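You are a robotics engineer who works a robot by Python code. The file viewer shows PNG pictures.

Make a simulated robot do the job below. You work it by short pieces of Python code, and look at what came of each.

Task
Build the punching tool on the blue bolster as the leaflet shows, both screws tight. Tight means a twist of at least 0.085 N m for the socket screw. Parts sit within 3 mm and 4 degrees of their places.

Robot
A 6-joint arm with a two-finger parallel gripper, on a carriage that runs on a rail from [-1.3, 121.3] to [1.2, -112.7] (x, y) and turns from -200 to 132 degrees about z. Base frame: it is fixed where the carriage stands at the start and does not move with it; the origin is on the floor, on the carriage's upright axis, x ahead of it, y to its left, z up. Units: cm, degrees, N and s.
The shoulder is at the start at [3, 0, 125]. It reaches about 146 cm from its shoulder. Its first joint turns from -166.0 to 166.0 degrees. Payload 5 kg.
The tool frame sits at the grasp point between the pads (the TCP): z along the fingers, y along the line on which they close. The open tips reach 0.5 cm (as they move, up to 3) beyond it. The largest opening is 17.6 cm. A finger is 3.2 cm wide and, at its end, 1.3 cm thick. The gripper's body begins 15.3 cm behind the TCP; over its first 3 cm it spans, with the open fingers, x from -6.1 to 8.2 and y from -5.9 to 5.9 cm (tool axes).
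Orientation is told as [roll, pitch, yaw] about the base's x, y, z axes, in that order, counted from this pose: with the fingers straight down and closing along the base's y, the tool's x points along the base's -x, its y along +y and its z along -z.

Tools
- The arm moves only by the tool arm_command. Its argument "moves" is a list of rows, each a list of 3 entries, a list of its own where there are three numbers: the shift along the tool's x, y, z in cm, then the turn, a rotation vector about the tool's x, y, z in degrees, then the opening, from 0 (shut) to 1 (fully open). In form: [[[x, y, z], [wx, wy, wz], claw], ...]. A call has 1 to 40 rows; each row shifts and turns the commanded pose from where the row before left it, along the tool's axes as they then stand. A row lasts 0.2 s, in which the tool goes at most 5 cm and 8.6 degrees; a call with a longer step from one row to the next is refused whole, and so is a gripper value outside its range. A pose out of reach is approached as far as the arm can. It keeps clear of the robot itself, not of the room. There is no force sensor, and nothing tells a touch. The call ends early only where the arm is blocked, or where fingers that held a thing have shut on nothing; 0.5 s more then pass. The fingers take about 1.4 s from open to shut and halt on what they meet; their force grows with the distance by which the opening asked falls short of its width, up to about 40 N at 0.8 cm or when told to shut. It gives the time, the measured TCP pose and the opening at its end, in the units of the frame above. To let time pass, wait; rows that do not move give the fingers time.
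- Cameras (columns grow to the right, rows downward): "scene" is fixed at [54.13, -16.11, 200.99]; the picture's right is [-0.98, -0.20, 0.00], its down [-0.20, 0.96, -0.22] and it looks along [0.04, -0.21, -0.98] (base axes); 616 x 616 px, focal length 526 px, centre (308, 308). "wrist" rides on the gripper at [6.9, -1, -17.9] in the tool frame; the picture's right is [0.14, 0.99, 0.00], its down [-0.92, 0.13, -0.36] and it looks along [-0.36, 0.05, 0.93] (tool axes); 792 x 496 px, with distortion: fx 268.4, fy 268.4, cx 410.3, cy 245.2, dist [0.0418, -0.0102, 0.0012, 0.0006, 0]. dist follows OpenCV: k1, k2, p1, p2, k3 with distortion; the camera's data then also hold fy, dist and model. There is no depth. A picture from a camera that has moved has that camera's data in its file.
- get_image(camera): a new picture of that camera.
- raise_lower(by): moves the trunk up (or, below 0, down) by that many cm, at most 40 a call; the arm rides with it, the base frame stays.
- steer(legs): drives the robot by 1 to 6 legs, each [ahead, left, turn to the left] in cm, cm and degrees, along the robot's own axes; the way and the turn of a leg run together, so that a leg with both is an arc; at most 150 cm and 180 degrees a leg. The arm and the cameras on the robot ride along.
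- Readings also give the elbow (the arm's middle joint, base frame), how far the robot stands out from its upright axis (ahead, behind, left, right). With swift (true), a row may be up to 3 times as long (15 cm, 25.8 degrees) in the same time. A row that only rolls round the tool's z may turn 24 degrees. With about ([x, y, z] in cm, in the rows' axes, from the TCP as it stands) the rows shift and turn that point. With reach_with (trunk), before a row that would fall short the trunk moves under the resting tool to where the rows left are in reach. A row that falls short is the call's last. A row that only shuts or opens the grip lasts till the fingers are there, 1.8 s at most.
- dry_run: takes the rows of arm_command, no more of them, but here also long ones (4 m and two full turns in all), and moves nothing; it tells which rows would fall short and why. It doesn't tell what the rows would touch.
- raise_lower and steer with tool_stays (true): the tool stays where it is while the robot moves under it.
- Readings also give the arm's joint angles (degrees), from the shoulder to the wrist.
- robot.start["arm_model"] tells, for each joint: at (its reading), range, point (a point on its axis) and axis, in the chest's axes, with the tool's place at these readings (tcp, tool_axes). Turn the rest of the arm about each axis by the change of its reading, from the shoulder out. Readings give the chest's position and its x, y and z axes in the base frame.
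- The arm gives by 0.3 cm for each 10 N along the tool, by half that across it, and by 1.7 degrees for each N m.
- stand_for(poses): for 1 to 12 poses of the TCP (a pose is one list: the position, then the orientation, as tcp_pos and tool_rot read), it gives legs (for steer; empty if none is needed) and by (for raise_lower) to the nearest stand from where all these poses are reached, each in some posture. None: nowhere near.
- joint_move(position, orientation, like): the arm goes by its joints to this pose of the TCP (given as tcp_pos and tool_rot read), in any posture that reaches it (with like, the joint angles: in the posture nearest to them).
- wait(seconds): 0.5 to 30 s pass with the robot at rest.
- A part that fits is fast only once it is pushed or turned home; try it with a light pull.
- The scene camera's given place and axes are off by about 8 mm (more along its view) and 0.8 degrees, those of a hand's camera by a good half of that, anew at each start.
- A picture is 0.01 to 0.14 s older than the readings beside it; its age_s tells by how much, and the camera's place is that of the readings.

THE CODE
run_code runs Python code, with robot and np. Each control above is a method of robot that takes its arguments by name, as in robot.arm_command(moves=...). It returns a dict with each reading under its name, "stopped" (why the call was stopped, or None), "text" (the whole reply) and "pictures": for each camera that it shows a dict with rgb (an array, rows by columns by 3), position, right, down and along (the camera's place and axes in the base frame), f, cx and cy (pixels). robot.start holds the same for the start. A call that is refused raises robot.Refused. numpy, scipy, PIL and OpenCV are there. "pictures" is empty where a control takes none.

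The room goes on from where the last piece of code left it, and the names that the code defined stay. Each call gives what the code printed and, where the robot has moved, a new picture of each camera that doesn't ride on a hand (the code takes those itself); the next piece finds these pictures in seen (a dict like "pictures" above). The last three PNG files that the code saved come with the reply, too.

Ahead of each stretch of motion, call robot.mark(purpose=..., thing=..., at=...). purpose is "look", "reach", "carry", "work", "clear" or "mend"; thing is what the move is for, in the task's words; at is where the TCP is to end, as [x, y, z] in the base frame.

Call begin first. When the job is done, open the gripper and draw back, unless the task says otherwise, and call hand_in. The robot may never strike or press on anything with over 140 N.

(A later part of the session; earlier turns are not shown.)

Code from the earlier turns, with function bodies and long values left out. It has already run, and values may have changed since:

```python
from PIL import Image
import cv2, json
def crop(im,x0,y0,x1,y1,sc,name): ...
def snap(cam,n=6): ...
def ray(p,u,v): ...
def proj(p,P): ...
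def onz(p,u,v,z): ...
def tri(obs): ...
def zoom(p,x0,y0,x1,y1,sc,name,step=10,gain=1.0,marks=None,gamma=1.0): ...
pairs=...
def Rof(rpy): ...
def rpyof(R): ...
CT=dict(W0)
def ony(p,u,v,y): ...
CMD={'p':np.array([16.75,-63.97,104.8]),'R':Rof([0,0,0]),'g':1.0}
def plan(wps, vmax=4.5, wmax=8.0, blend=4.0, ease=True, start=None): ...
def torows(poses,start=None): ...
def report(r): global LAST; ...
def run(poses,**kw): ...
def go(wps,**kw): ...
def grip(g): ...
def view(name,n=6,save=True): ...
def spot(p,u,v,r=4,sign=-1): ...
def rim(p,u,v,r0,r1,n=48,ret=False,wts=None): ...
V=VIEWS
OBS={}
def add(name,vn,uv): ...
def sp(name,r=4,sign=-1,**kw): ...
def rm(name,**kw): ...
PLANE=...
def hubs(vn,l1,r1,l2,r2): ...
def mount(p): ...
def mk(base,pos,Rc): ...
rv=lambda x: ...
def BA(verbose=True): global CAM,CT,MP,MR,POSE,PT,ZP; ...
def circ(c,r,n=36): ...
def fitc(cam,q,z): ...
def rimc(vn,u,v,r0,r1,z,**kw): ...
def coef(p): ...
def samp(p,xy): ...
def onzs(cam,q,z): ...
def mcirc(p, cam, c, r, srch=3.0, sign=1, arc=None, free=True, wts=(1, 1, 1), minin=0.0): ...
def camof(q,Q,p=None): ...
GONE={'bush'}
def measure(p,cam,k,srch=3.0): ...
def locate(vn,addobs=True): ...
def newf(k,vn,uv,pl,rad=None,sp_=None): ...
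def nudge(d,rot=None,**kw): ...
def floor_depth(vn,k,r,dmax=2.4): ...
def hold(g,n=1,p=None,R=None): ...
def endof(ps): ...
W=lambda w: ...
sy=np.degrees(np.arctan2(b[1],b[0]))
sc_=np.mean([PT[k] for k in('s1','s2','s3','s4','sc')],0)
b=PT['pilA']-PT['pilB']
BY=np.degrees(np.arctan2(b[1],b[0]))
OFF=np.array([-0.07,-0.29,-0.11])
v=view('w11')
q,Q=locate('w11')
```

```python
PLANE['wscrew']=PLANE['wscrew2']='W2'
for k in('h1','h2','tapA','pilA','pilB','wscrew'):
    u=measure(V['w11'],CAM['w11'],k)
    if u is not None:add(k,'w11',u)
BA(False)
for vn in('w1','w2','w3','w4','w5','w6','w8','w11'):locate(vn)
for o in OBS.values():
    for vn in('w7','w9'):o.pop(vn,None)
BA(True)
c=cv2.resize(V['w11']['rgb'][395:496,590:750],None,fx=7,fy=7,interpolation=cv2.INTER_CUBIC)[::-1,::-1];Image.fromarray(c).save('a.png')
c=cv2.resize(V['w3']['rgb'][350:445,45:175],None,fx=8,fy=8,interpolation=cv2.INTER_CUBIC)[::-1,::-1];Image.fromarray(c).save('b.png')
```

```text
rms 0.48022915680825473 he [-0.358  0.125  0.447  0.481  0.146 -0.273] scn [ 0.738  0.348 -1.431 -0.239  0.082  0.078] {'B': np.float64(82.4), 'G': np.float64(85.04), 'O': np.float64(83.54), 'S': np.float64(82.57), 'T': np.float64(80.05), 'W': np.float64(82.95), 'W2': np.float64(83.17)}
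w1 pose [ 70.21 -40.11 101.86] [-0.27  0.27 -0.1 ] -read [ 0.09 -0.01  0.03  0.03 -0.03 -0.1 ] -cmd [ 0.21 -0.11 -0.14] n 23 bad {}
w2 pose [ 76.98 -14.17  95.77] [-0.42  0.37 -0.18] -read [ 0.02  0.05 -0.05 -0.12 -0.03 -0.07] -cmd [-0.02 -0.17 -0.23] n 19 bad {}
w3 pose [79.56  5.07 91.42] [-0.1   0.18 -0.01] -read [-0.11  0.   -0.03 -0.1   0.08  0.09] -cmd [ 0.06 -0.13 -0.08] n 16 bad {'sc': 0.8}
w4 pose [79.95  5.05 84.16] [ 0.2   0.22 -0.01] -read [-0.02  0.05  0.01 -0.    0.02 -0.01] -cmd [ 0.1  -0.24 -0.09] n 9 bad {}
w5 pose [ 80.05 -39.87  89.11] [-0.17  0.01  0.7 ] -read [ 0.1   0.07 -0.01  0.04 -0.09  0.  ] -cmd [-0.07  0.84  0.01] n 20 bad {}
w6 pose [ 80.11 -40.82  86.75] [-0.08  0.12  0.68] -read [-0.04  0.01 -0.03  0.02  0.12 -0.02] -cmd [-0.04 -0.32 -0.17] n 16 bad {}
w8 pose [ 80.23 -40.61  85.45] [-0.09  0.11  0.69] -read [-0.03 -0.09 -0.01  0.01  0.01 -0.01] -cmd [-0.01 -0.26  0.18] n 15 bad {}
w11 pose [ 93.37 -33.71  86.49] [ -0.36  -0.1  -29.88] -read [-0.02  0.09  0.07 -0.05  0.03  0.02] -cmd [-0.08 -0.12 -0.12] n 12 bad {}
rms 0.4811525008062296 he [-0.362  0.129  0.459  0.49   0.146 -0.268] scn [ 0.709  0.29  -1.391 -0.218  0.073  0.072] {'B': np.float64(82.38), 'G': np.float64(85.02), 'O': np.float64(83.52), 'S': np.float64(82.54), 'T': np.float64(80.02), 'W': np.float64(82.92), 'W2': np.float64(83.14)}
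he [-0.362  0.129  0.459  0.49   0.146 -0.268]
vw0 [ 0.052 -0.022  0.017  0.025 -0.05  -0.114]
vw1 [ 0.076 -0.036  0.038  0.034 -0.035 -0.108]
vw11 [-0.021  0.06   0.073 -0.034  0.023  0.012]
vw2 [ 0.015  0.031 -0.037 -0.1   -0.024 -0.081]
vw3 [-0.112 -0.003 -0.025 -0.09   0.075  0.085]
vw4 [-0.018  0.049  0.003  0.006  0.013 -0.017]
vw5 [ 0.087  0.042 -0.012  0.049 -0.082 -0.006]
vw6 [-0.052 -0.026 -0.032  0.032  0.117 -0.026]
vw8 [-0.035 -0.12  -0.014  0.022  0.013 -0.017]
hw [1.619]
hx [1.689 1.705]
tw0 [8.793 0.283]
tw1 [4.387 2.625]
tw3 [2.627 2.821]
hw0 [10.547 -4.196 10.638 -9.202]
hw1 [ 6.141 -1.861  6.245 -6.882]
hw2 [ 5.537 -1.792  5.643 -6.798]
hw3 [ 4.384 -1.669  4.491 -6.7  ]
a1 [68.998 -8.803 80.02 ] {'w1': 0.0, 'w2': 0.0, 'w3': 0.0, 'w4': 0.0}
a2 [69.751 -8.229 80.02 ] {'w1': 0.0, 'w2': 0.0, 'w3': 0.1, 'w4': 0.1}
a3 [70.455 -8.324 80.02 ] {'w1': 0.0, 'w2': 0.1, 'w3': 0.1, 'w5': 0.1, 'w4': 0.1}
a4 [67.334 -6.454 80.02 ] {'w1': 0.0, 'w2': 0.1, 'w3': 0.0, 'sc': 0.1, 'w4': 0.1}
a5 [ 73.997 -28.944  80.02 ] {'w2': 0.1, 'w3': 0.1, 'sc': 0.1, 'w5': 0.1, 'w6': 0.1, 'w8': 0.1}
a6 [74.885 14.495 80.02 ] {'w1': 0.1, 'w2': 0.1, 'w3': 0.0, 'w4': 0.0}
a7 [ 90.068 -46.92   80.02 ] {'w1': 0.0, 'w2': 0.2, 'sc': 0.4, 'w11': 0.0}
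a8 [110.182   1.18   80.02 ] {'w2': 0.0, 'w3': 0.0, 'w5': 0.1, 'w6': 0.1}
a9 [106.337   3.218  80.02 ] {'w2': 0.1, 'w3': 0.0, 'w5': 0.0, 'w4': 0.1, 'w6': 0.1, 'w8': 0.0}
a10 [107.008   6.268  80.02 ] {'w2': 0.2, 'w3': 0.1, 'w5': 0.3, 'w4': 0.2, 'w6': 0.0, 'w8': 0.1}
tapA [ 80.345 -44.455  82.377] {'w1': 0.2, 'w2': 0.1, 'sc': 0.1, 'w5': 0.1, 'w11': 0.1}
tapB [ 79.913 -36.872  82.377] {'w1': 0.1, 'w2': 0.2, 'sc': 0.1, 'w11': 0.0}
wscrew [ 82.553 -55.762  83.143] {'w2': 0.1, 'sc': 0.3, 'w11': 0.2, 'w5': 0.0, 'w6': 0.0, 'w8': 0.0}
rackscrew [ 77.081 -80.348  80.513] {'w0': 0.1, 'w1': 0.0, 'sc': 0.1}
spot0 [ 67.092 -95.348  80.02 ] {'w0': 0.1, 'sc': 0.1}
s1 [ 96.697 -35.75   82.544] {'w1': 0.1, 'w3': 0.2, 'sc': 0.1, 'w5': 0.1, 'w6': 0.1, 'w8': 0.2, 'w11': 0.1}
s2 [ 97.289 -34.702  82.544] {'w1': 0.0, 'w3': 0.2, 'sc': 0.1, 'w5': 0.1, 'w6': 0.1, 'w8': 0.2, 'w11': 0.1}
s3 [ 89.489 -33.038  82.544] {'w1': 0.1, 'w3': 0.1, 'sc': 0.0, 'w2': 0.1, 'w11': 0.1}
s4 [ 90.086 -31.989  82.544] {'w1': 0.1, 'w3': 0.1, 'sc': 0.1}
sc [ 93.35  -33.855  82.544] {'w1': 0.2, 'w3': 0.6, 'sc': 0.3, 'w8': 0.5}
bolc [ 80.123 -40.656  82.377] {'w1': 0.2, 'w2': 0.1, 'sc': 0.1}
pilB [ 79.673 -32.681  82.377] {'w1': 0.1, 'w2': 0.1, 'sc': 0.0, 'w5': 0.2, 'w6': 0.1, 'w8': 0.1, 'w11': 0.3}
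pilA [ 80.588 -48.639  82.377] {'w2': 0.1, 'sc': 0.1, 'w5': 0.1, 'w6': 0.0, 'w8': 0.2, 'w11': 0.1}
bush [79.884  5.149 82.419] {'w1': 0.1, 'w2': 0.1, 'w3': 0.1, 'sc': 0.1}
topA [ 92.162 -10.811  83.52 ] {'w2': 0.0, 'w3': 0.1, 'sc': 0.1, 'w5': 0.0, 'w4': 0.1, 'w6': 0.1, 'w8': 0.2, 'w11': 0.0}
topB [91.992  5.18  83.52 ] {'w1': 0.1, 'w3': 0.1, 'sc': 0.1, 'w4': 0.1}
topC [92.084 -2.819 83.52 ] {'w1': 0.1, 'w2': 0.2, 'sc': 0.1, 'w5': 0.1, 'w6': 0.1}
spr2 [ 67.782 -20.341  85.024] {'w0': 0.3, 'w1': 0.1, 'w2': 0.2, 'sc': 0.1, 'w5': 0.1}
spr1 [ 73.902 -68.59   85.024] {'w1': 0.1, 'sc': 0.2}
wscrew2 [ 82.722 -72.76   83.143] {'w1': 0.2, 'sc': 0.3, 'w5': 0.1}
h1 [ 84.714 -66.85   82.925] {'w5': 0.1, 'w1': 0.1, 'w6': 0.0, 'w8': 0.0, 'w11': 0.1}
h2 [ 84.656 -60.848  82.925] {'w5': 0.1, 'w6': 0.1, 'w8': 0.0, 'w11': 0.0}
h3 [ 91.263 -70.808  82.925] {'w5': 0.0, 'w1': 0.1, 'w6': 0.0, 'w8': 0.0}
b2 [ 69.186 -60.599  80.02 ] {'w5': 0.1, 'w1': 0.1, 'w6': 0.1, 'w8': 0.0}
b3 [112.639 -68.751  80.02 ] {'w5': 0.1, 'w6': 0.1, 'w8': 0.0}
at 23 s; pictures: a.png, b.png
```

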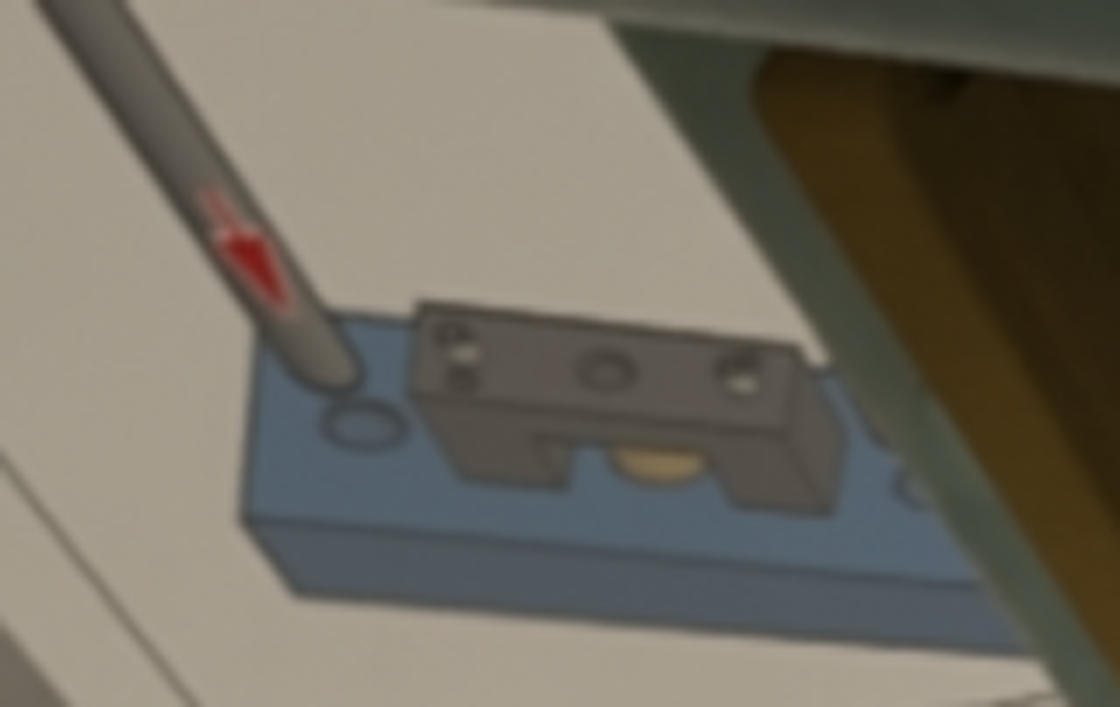

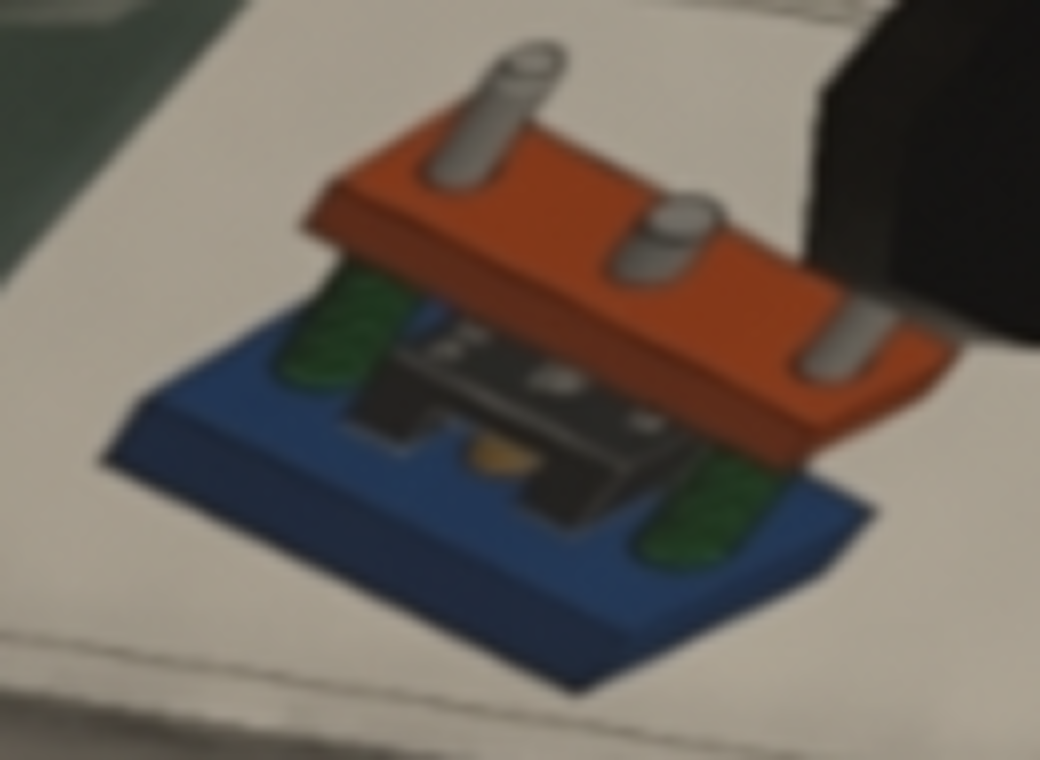

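```python
nudge([0.02,-0.12,-2.35],rot=[0.15,0,0.15],vmax=1.5)
grip(0)
v=view('w12',save=False);GONE|={'s1','s2','s3','s4','sc'};q,Q=locate('w12')
zs=q[2]-ZP['S'];print(zs)
def stripInHand(v):
    o={}
    for k,c in dict(s1=(-3.8,0),s2=(-3.8,1.2),s3=(3.8,-1.2),s4=(3.8,0)).items():
        m=mcirc(v,CT,[*c,zs],.3);o[k]=m[0];print(k,m)
    return o
SH=stripInHand(v)
zoom(v,320,140,500,310,6,'a.png',gain=2,marks=proj(CT,np.array(list(SH.values()))))
```

```text
t 23.9 tcp [93.4, -33.88, 84.18] rot [-0.1, 0.3, -29.3] w 5.89 dp [-0.07 -0.17 -0.08] dr [-0.09  0.31  0.25] J [-6.9, 61.1, 0.0, 82.1, 0.3, 37.0, 36.7] 
t 25.1 tcp [93.44, -33.87, 84.19] rot [-0.1, 0.3, -29.3] w 4.2 dp [-0.03 -0.16 -0.07] dr [-0.09  0.31  0.25] J [-6.9, 61.1, 0.0, 82.1, 0.2, 36.9, 36.8] 
w12 pose [ 93.48 -34.    84.08] [ -0.     0.26 -29.33] -read [ 0.04 -0.13 -0.11  0.07 -0.08 -0.03] -cmd [ 0.01 -0.29 -0.18] n 6 bad {}
1.539184450727035
s1 (array([-3.625, -0.022,  1.539]), np.float64(0.3158821559623999), np.float64(1.0))
s2 (array([-3.625,  1.178,  1.539]), np.float64(0.3192402083823379), np.float64(1.0))
s3 (array([ 3.984, -1.196,  1.539]), np.float64(0.34079767538247896), np.float64(1.0))
s4 (array([3.97 , 0.001, 1.539]), np.float64(0.34698809163726957), np.float64(1.0))
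at 25 s; pictures: scene, a.png
```

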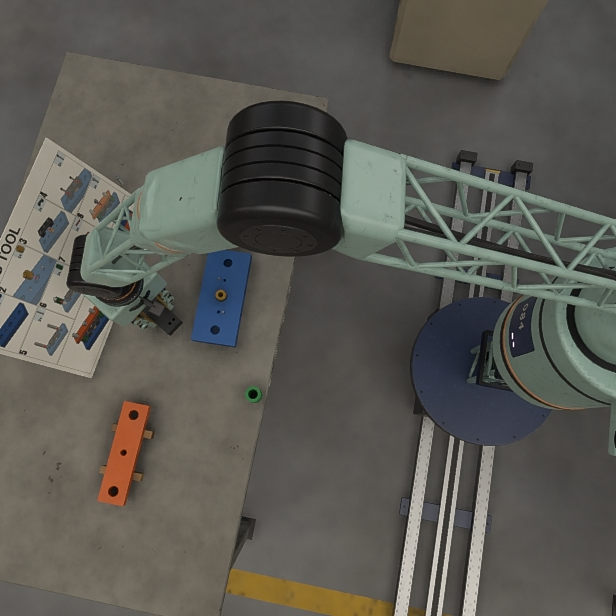

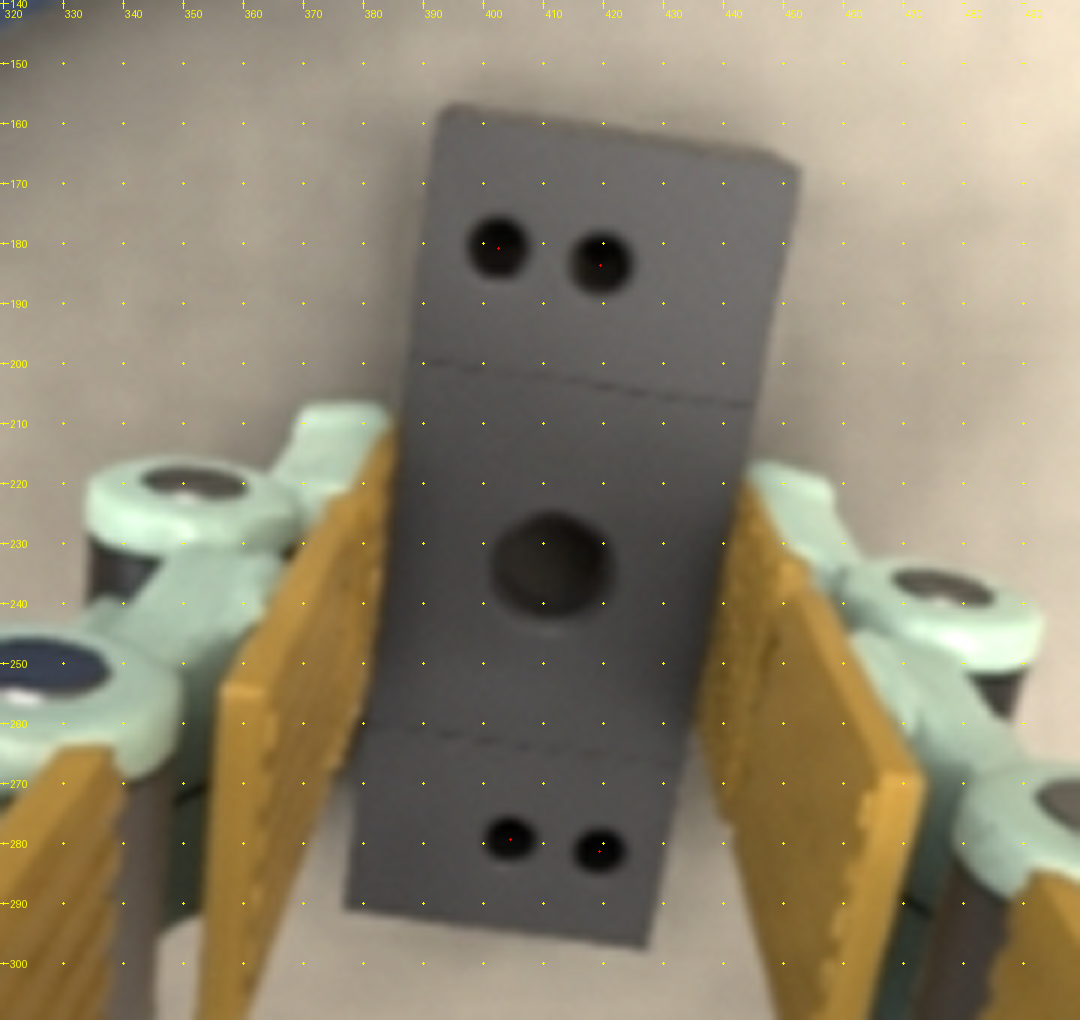

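```python
print('dowB',tri([(CAM['w2'],205.3,191.5),(CAM['w8'],463,223.3),(CAM['w11'],277.5,40.5),(CAM['w1'],425.7,256.7)]))
print('dowA',tri([(CAM['w2'],139,206.8),(CAM['w11'],208.5,133.5),(CAM['w1'],373,267.3)]))
b=PT['pilA']-PT['pilB'];BY=np.degrees(np.arctan2(b[1],b[0]));BC=np.mean([PT[k] for k in('pilA','pilB','tapA','tapB')],0);print(BY,BC)
Rb=Rof([0,0,BY+0.15]);sct=np.array([0.176,-0.01,4.06])
tgt=BC-Rb@sct;print(tgt)
OFF=np.array([-0.03,-0.26,-0.14])
robot.mark(purpose='carry',thing='black stripper',at=tgt.tolist())
go([(CMD['p']+[0,0,6],),(tgt+[0,0,3.6]-OFF,Rb),(tgt+[0,0,1.45]-OFF,)],vmax=2.5,blend=2.5)
v=view('w13',save=False);q,Q=locate('w13');SH=stripInHand(v)
def stripErr():
    for k,h in(('s1','tapA'),('s4','tapB')):print(k,(PT[h]-(q+Q@(SH[k]+[0,0,2.52]))).round(3))
stripErr()
zoom(v,300,90,520,330,5,'a.png',gain=1.6)
```

```text
dowB (array([ 78.703, -36.955,  83.38 ]), [0.01, 0.01, 0.01, 0.01])
dowA (array([ 81.533, -44.402,  83.328]), [0.01, 0.01, 0.01])
-86.71731723106842 [ 80.13  -40.662  82.377]
[ 80.15  -40.837  86.437]
t 27.8 tcp [80.21, -40.78, 87.85] rot [-0.4, -0.2, -86.7] w 4.2 dp [ 0.03 -0.2  -0.18] dr [-0.22  0.39 -0.13] J [-3.3, 51.3, 0.0, 104.2, -0.3, 24.9, 91.0] 
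w13 pose [ 80.27 -40.8   87.81] [ -0.41  -0.16 -86.73] -read [ 0.06 -0.02 -0.04  0.04  0.02 -0.03] -cmd [ 0.09 -0.22 -0.21] n 5 bad {}
s1 (array([-3.623, -0.031,  1.539]), np.float64(0.32294143994493013), np.float64(1.0))
s2 (array([-3.629,  1.172,  1.539]), np.float64(0.3170754086589445), np.float64(1.0))
s3 (array([ 3.983, -1.199,  1.539]), np.float64(0.35873750710900926), np.float64(1.0))
s4 (array([3.971, 0.001, 1.539]), np.float64(0.3492422933593376), np.float64(0.975))
s1 [-0.069 -0.026 -1.388]
s4 [-0.099 -0.026 -1.367]
at 28 s; pictures: scene, a.png
```

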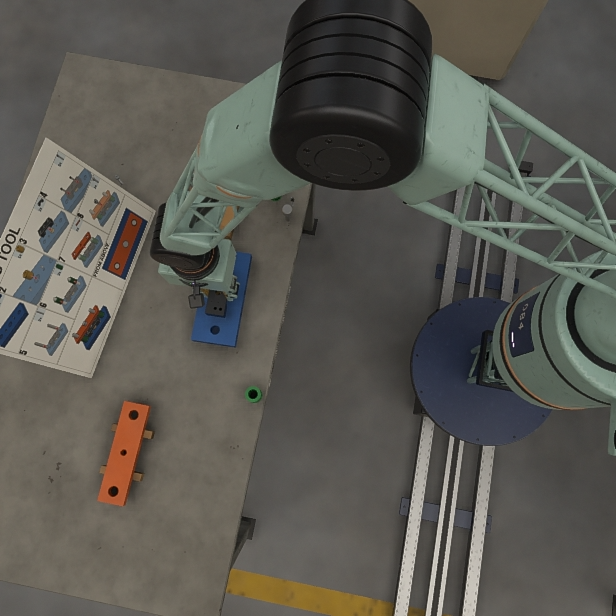

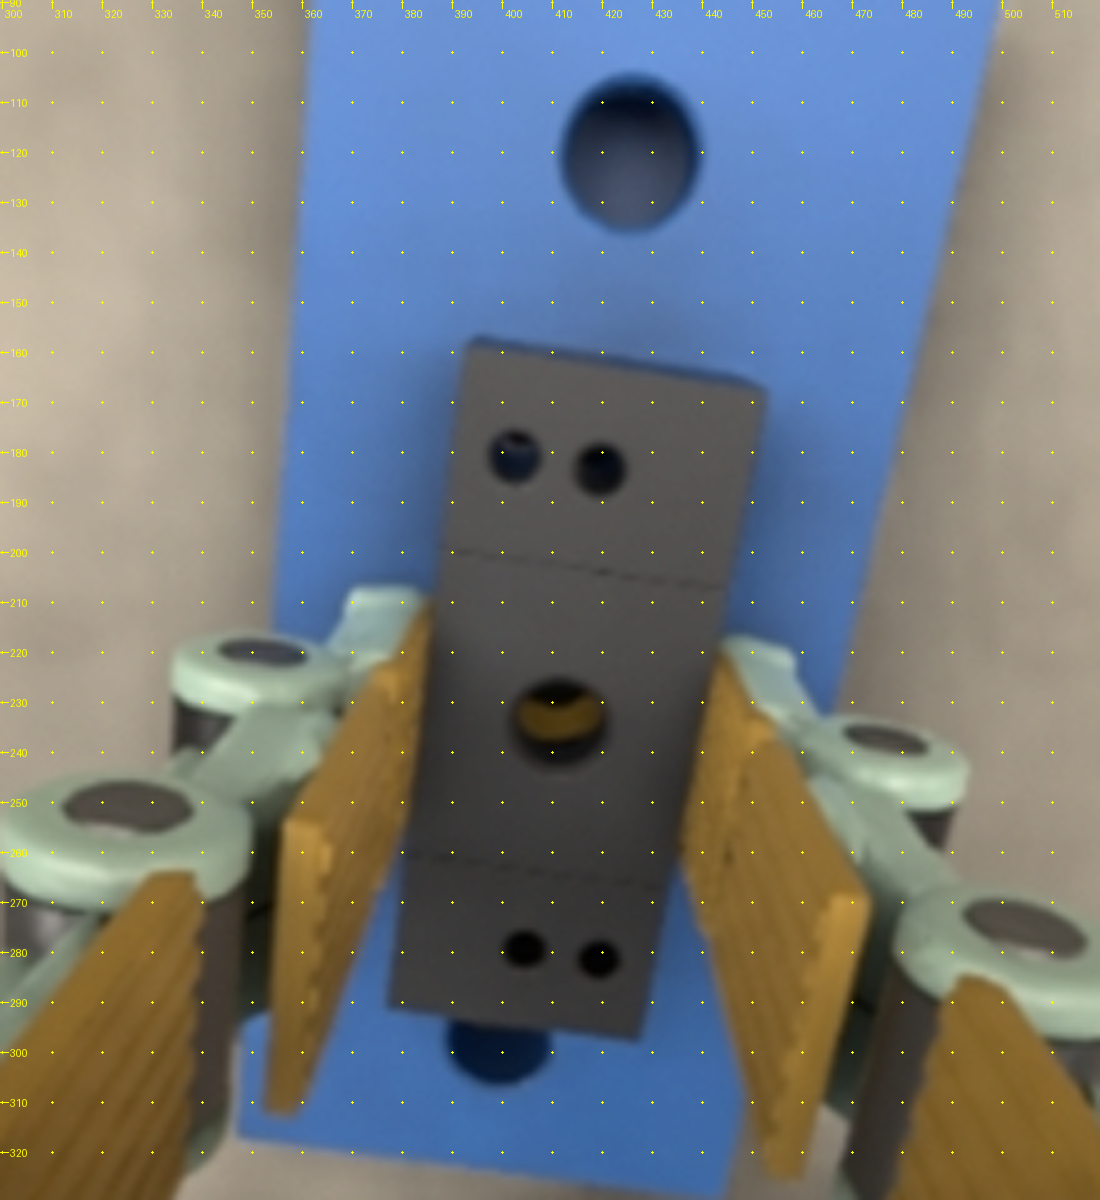

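```python
p0=CMD['p'].copy()
go([(p0+[-0.085,-0.02,-0.25],rv([0.1,-0.25,0.15])@CMD['R']),(p0+[-0.085,-0.02,-1.85],)],vmax=0.45,blend=0.1)
v=view('w14',save=False);q,Q=locate('w14');SH=stripInHand(v);stripErr()
zoom(v,300,90,520,330,5,'a.png',gain=1.6)
```

```text
t 29.3 tcp [80.14, -40.83, 86.56] rot [0.1, 0.0, -86.7] w 4.2 dp [ 0.04 -0.23  0.38] dr [-0.09  0.15 -0.28] J [-3.2, 52.2, 0.0, 104.5, -0.1, 23.3, 90.7] 
w14 pose [ 80.17 -40.84  86.6 ] [  0.1    0.   -86.65] -read [ 0.03 -0.01  0.04  0.    0.    0.05] -cmd [ 0.08 -0.24  0.42] n 5 bad {}
s1 (array([-3.619, -0.024,  1.539]), np.float64(0.3189792011675838), np.float64(1.0))
s2 (array([-3.624,  1.168,  1.539]), np.float64(0.31971455653561276), np.float64(1.0))
s3 (array([ 3.97 , -1.201,  1.539]), np.float64(0.34374113201722584), np.float64(1.0))
s4 (array([ 3.961, -0.002,  1.539]), np.float64(0.34609228434178946), np.float64(1.0))
s1 [-0.021 -0.006 -0.166]
s4 [-0.032  0.009 -0.166]
at 29 s; pictures: scene, a.png
```

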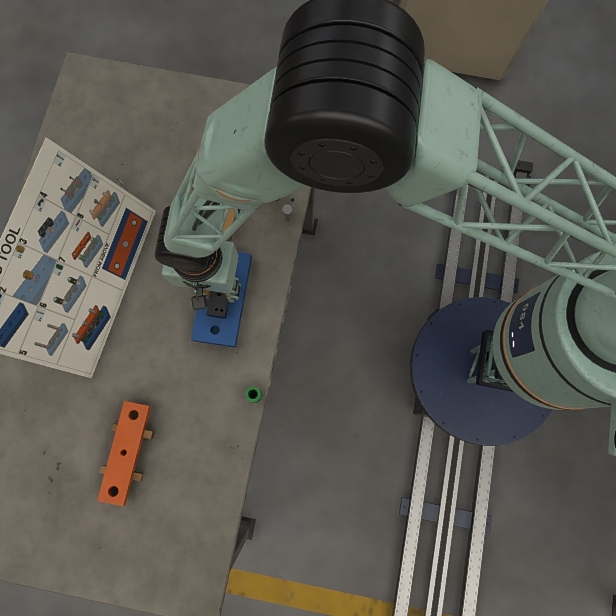

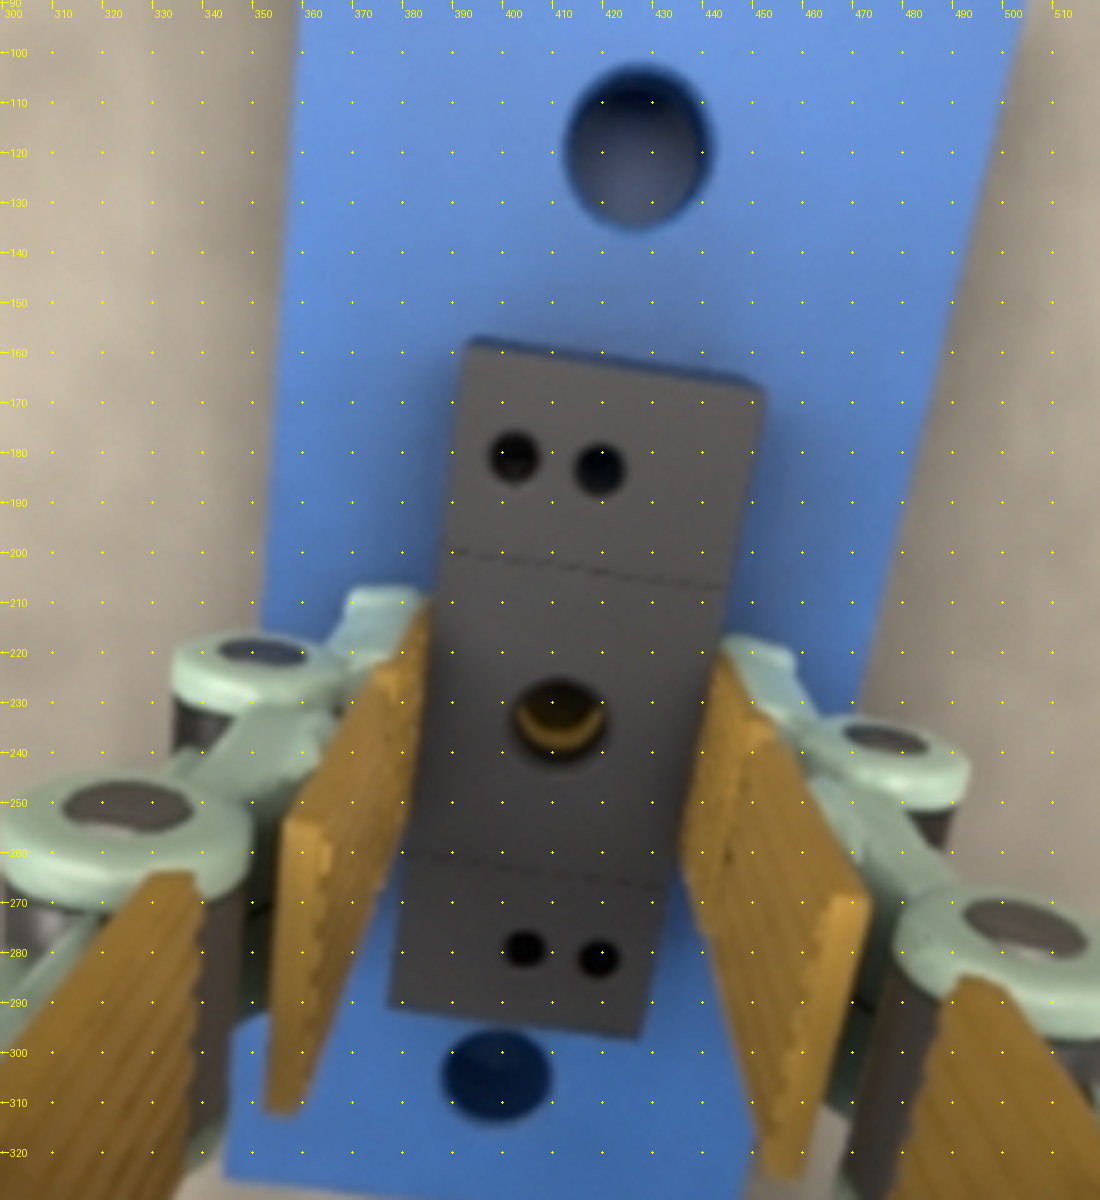

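```python
zoom(V['w1'],165,135,270,215,10,'a.png',gain=1.3)
zoom(V['w8'],0,330,260,470,5,'b.png',gain=1.3)
zoom(V['w14'],0,0,792,496,2,'c.png',step=50,gain=1.3)
for k,(a,b) in pairs.items(): print(k,*tri([(CAM['sc'],*a),(CAM['w0'],*b)]))
print(onz(CAM['sc'],122,183,80.02),onz(CAM['sc'],116.3,176,84))
```

```text
corner [ 66.227 -97.622  79.522] [0.04, 0.04]
spot [ 67.158 -95.386  79.973] [0.05, 0.05]
rackscrew [ 77.137 -80.493  80.397] [0.05, 0.05]
punchtop [ 69.488 -63.03   86.246] [0.01, 0.01]
punchbot [ 69.542 -63.097  79.975] [0.04, 0.04]
screwtop [ 69.189 -66.791  83.711] [0.03, 0.03]
screwbot [ 69.024 -66.646  80.094] [0.1, 0.1]
spring2top [ 67.677 -20.296  84.975] [0.02, 0.02]
keyend [ 73.407 -75.328  81.288] [0.03, 0.03]
keyshort [ 76.74  -84.437  81.577] [0.01, 0.01]
bolcorner [ 75.655 -51.983  82.548] [0.08, 0.08]
[111.335 -63.929  80.02 ] [111.292 -63.793  84.   ]
at 29 s; pictures: a.png, b.png, c.png
```

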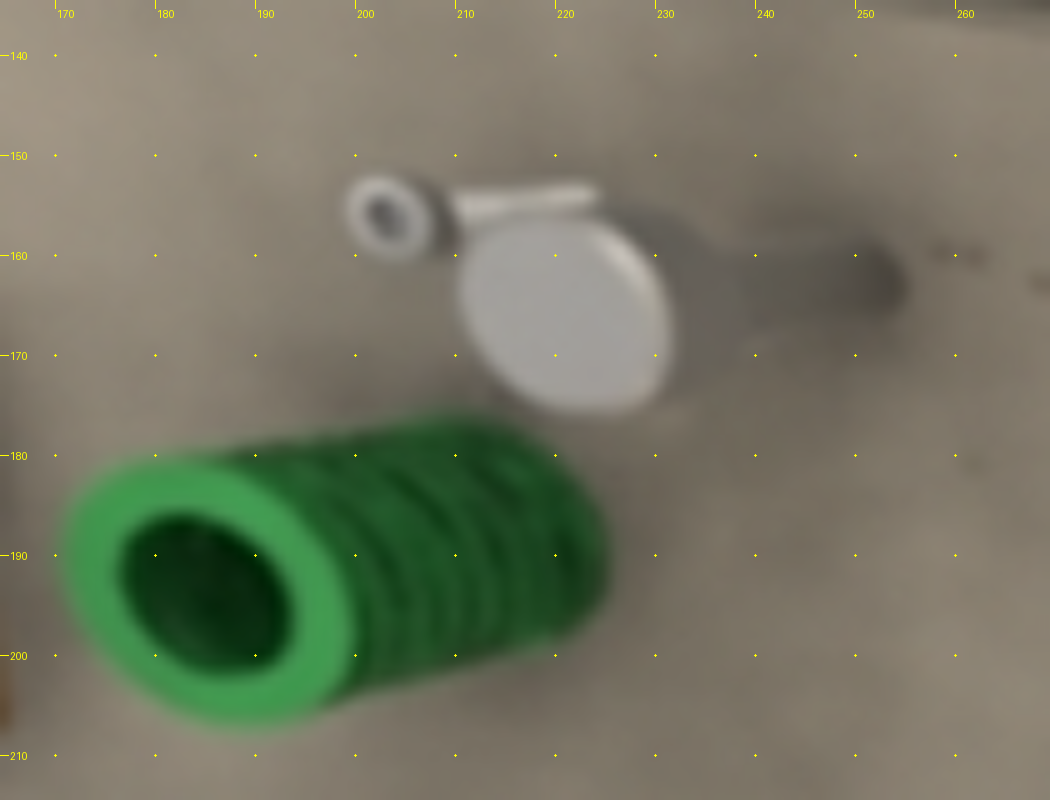

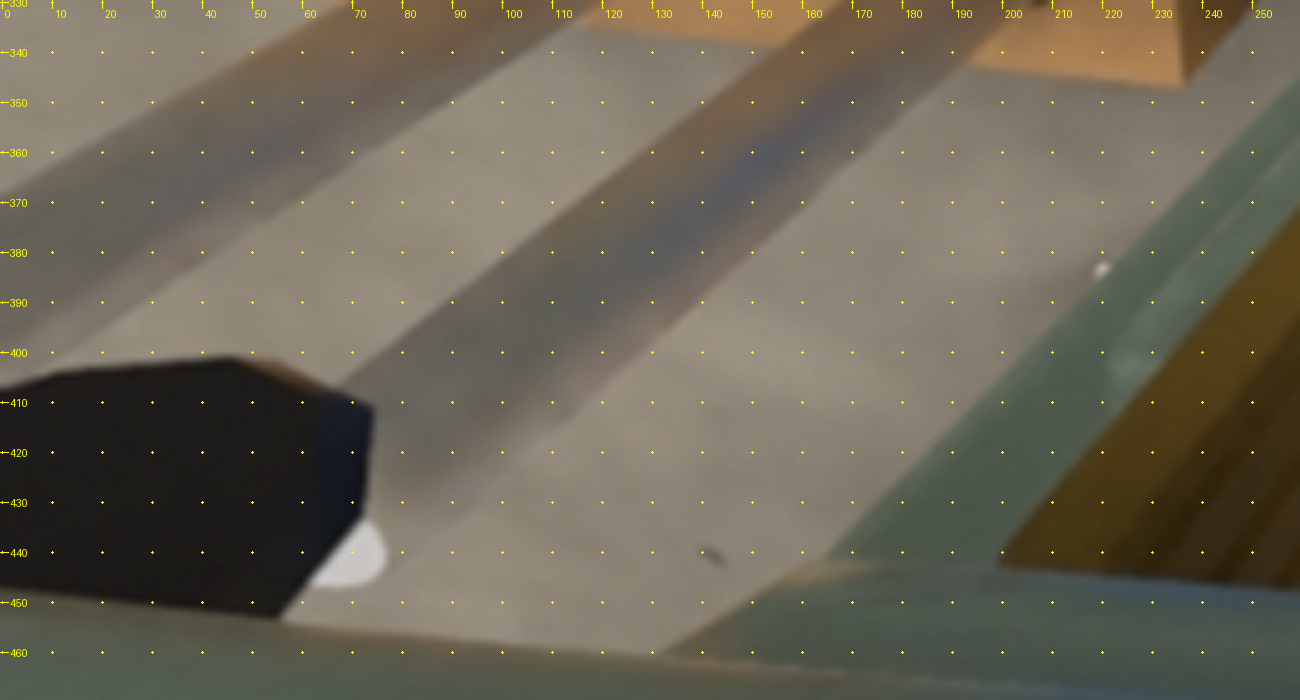

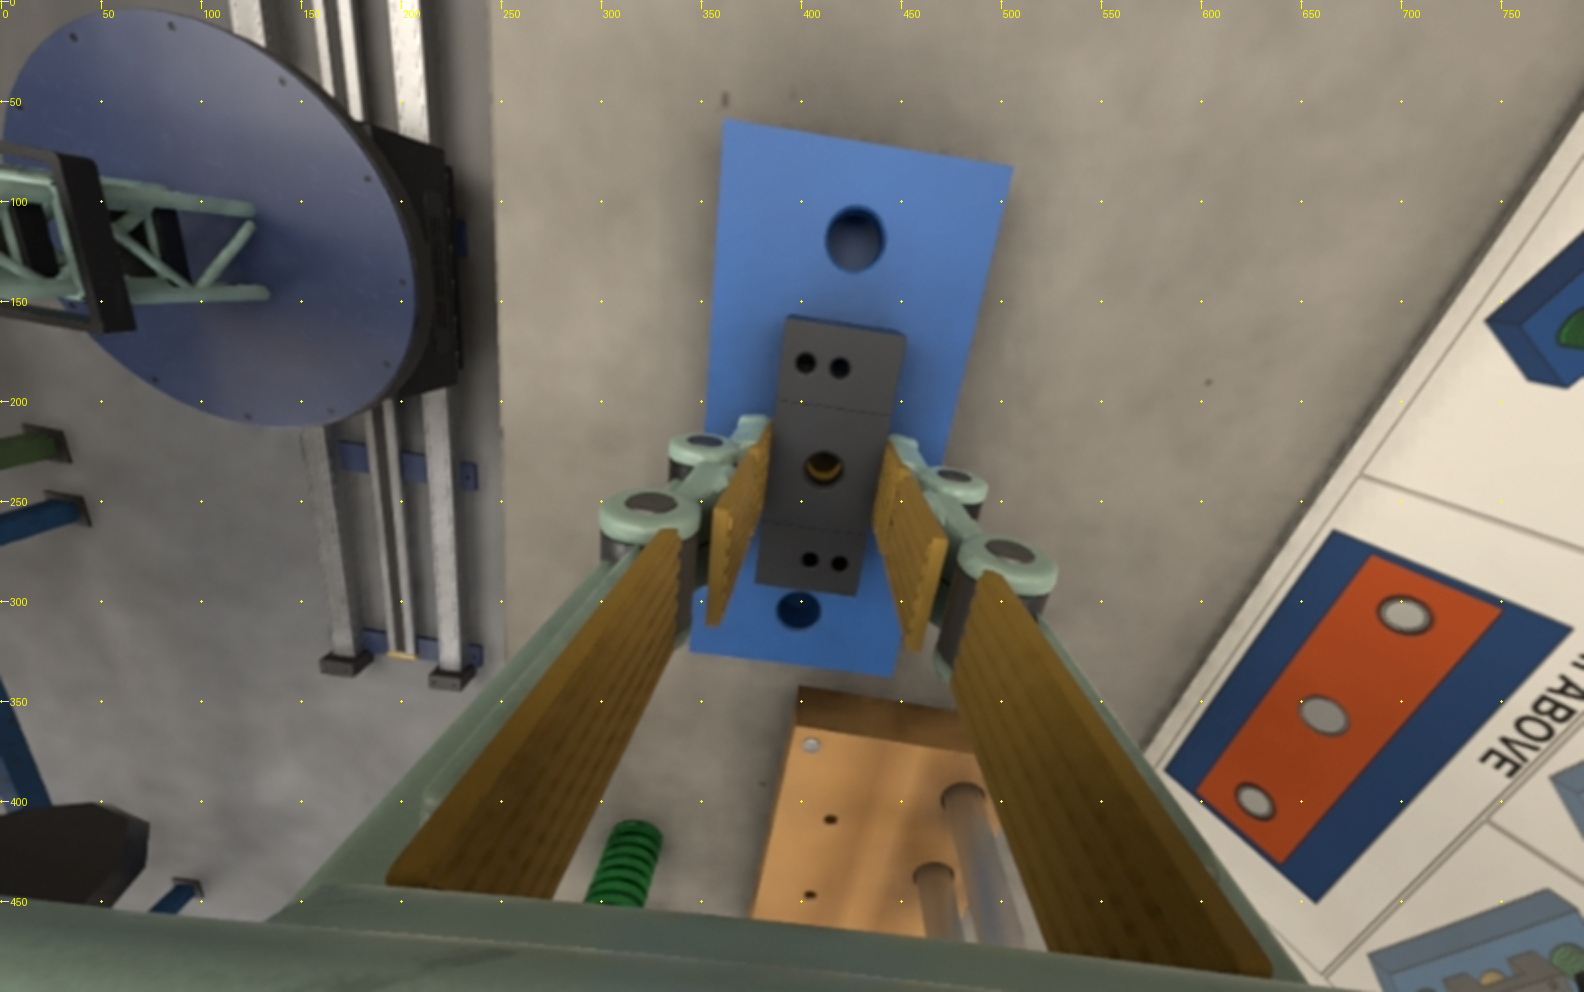

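```python
S1,e=tri([(CAM['w1'],203.3,156.1),(CAM['sc'],291.5,198.5),(CAM['w0'],362.2,440)]);print(S1,e)
robot.mark(purpose='clear',thing='black stripper',at=[80.17,-40.84,86.6])
run(hold(0,1,CMD['p']+[0,0,0.5])+hold(W(5.2),1,CMD['p']+[0,0,0.5]))
robot.mark(purpose='reach',thing='first socket screw',at=[S1[0],S1[1],85.8])
go([(CMD['p']+[0,0,2.5],None,None),(CMD['p']+[0,0,5.5],None,None),(np.r_[S1[:2],92.5]-OFF,None,W(2)),(np.r_[S1[:2],89.8]-OFF,None,W(2))],vmax=3.5,blend=3)
v=view('w15');q,Q=locate('w15')
zoom(v,350,140,520,290,7,'a.png',gain=1.3,marks=proj(CAM['w15'],circ(S1,.45)))
```

```text
[ 69.141 -66.767  83.705] [0.09, 0.08, 0.02]
t 30.0 tcp [80.13, -40.77, 86.52] rot [0.2, 0.0, -86.7] w 5.13 dp [ 0.03 -0.17 -0.16] dr [-0.09  0.05 -0.28] J [-3.2, 52.1, 0.0, 104.7, 0.0, 23.1, 90.6] 
t 32.9 tcp [69.03, -66.65, 90.02] rot [0.3, 0.0, -86.4] w 2.12 dp [-0.14 -0.14  0.08] dr [-0.08 -0.05  0.02] J [18.2, 46.2, 0.0, 116.2, 0.0, 17.4, 69.0] 
w15 pose [ 69.12 -66.7   90.01] [  0.22  -0.06 -86.48] -read [ 0.09 -0.05 -0.01 -0.07  0.08 -0.08] -cmd [-0.05 -0.19  0.07] n 8 bad {'wscrew': 1.2}
at 33 s; pictures: scene, w15.png, a.png
```

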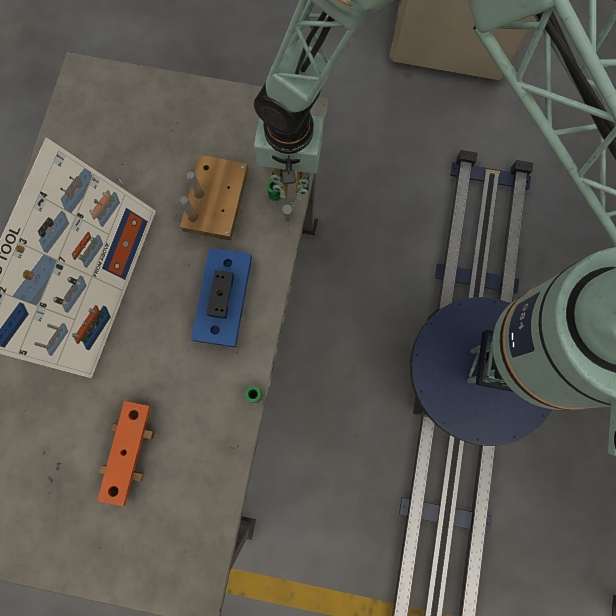

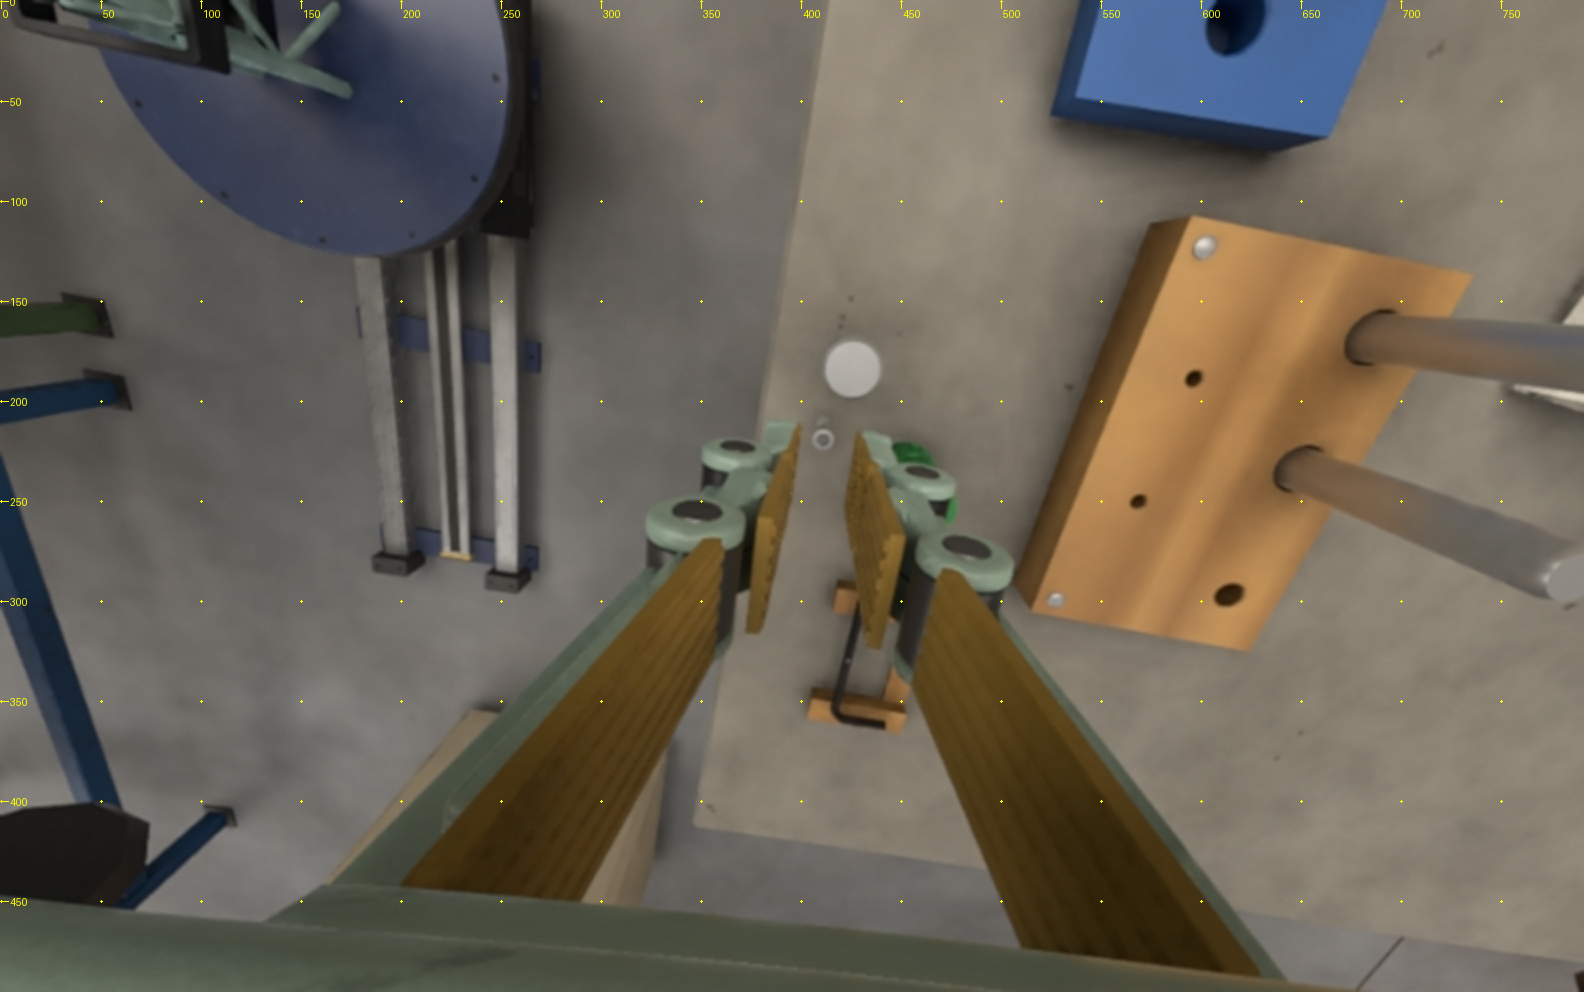

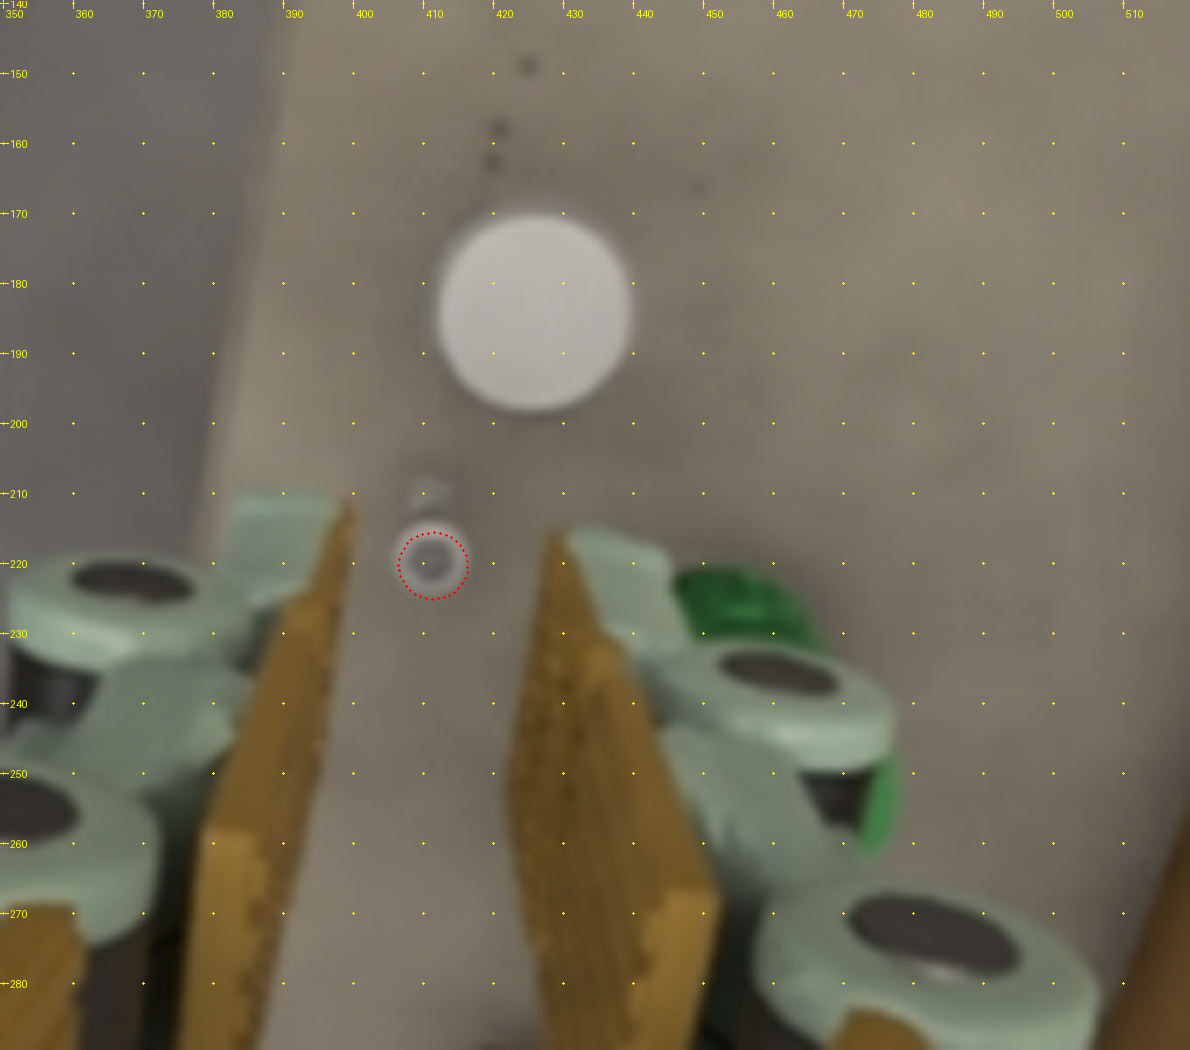

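```python
def ctr(vn,c,r,sign,**kw):
    m=mcirc(V[vn],CAM[vn],c,r,sign=sign,**kw);print(vn,m);return proj(CAM[vn],m[0])
u1=ctr('w1',S1,.5,-1,srch=1.5);u2=ctr('w15',S1,.28,1,srch=1.5);u3=ctr('w15',S1,.5,-1,srch=1.5)
S1,e=tri([(CAM['w1'],*u1),(CAM['w15'],*u2)]);print(S1,e)
PU=np.array([69.49,-63.03,86.25])
PU,e=tri([(CAM[k],*ctr(k,PU,1.1,-1)) for k in('w1','w15')]);print(PU,e)
print('tips',[ony(CT,400.3,210,-1.03),ony(CT,428,214.3,1.03),ony(CT,421.5,252,1.03)])
newf('b4','w15',(534,192.5),'T',sp_=(.4,-1));newf('b5','w15',(650,366),'T',sp_=(.5,-1));newf('b6','w14',(603.5,190.5),'T',sp_=(.35,-1))
d=np.r_[S1[:2],85.75]-q;print(d)
p0=CMD['p'].copy()
go([(p0+d*[1,1,.3],),(p0+d,)],vmax=1.5,blend=1)
v=view('w16',save=False);q,Q=locate('w16')
c=Q.T@(S1-q);print(c,mcirc(v,CT,c,.28,srch=2))
zoom(v,350,140,520,290,7,'a.png',gain=1.3,marks=proj(CT,circ([0,0,c[2]],.5)))
```

```text
w1 (array([ 69.107, -66.691,  83.705]), np.float64(0.4962551018371869), np.float64(1.0))
w15 (array([ 69.097, -66.686,  83.705]), np.float64(0.2881926620397699), np.float64(1.0))
w15 (array([ 69.092, -66.683,  83.705]), np.float64(0.49052176551028975), np.float64(1.0))
[ 69.1   -66.681  83.721] [0.0, 0.0]
w1 (array([ 69.463, -62.97 ,  86.25 ]), np.float64(1.190608737998463), np.float64(0.775))
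w15 (array([ 69.505, -63.002,  86.25 ]), np.float64(1.0638371858741646), np.float64(1.0))
[ 69.493 -63.015  86.18 ] [0.02, 0.02]
tips [array([ 3.108, -1.03 , -3.247]), array([1.68, 1.03, 2.43]), array([-1.456,  1.03 ,  2.441])]
fail b4 
[-0.019  0.017 -4.264]
t 34.3 tcp [69.32, -66.71, 85.55] rot [0.3, -0.1, -86.4] w 2.12 dp [ 0.17 -0.22 -0.13] dr [-0.18 -0.06  0.02] J [18.1, 49.8, 0.0, 115.8, -0.5, 14.0, 69.5] 
w16 pose [ 69.16 -66.65  85.68] [  0.23  -0.17 -86.47] -read [-0.16  0.06  0.13 -0.07  0.07 -0.07] -cmd [ 0.01 -0.16  0.01] n 9 bad {'wscrew': 1.4, 'spot0': 0.9}
[-0.024 -0.067  1.962] (array([-0.012, -0.064,  1.962]), np.float64(0.30879520530158183), np.float64(1.0))
at 34 s; pictures: scene, a.png
```

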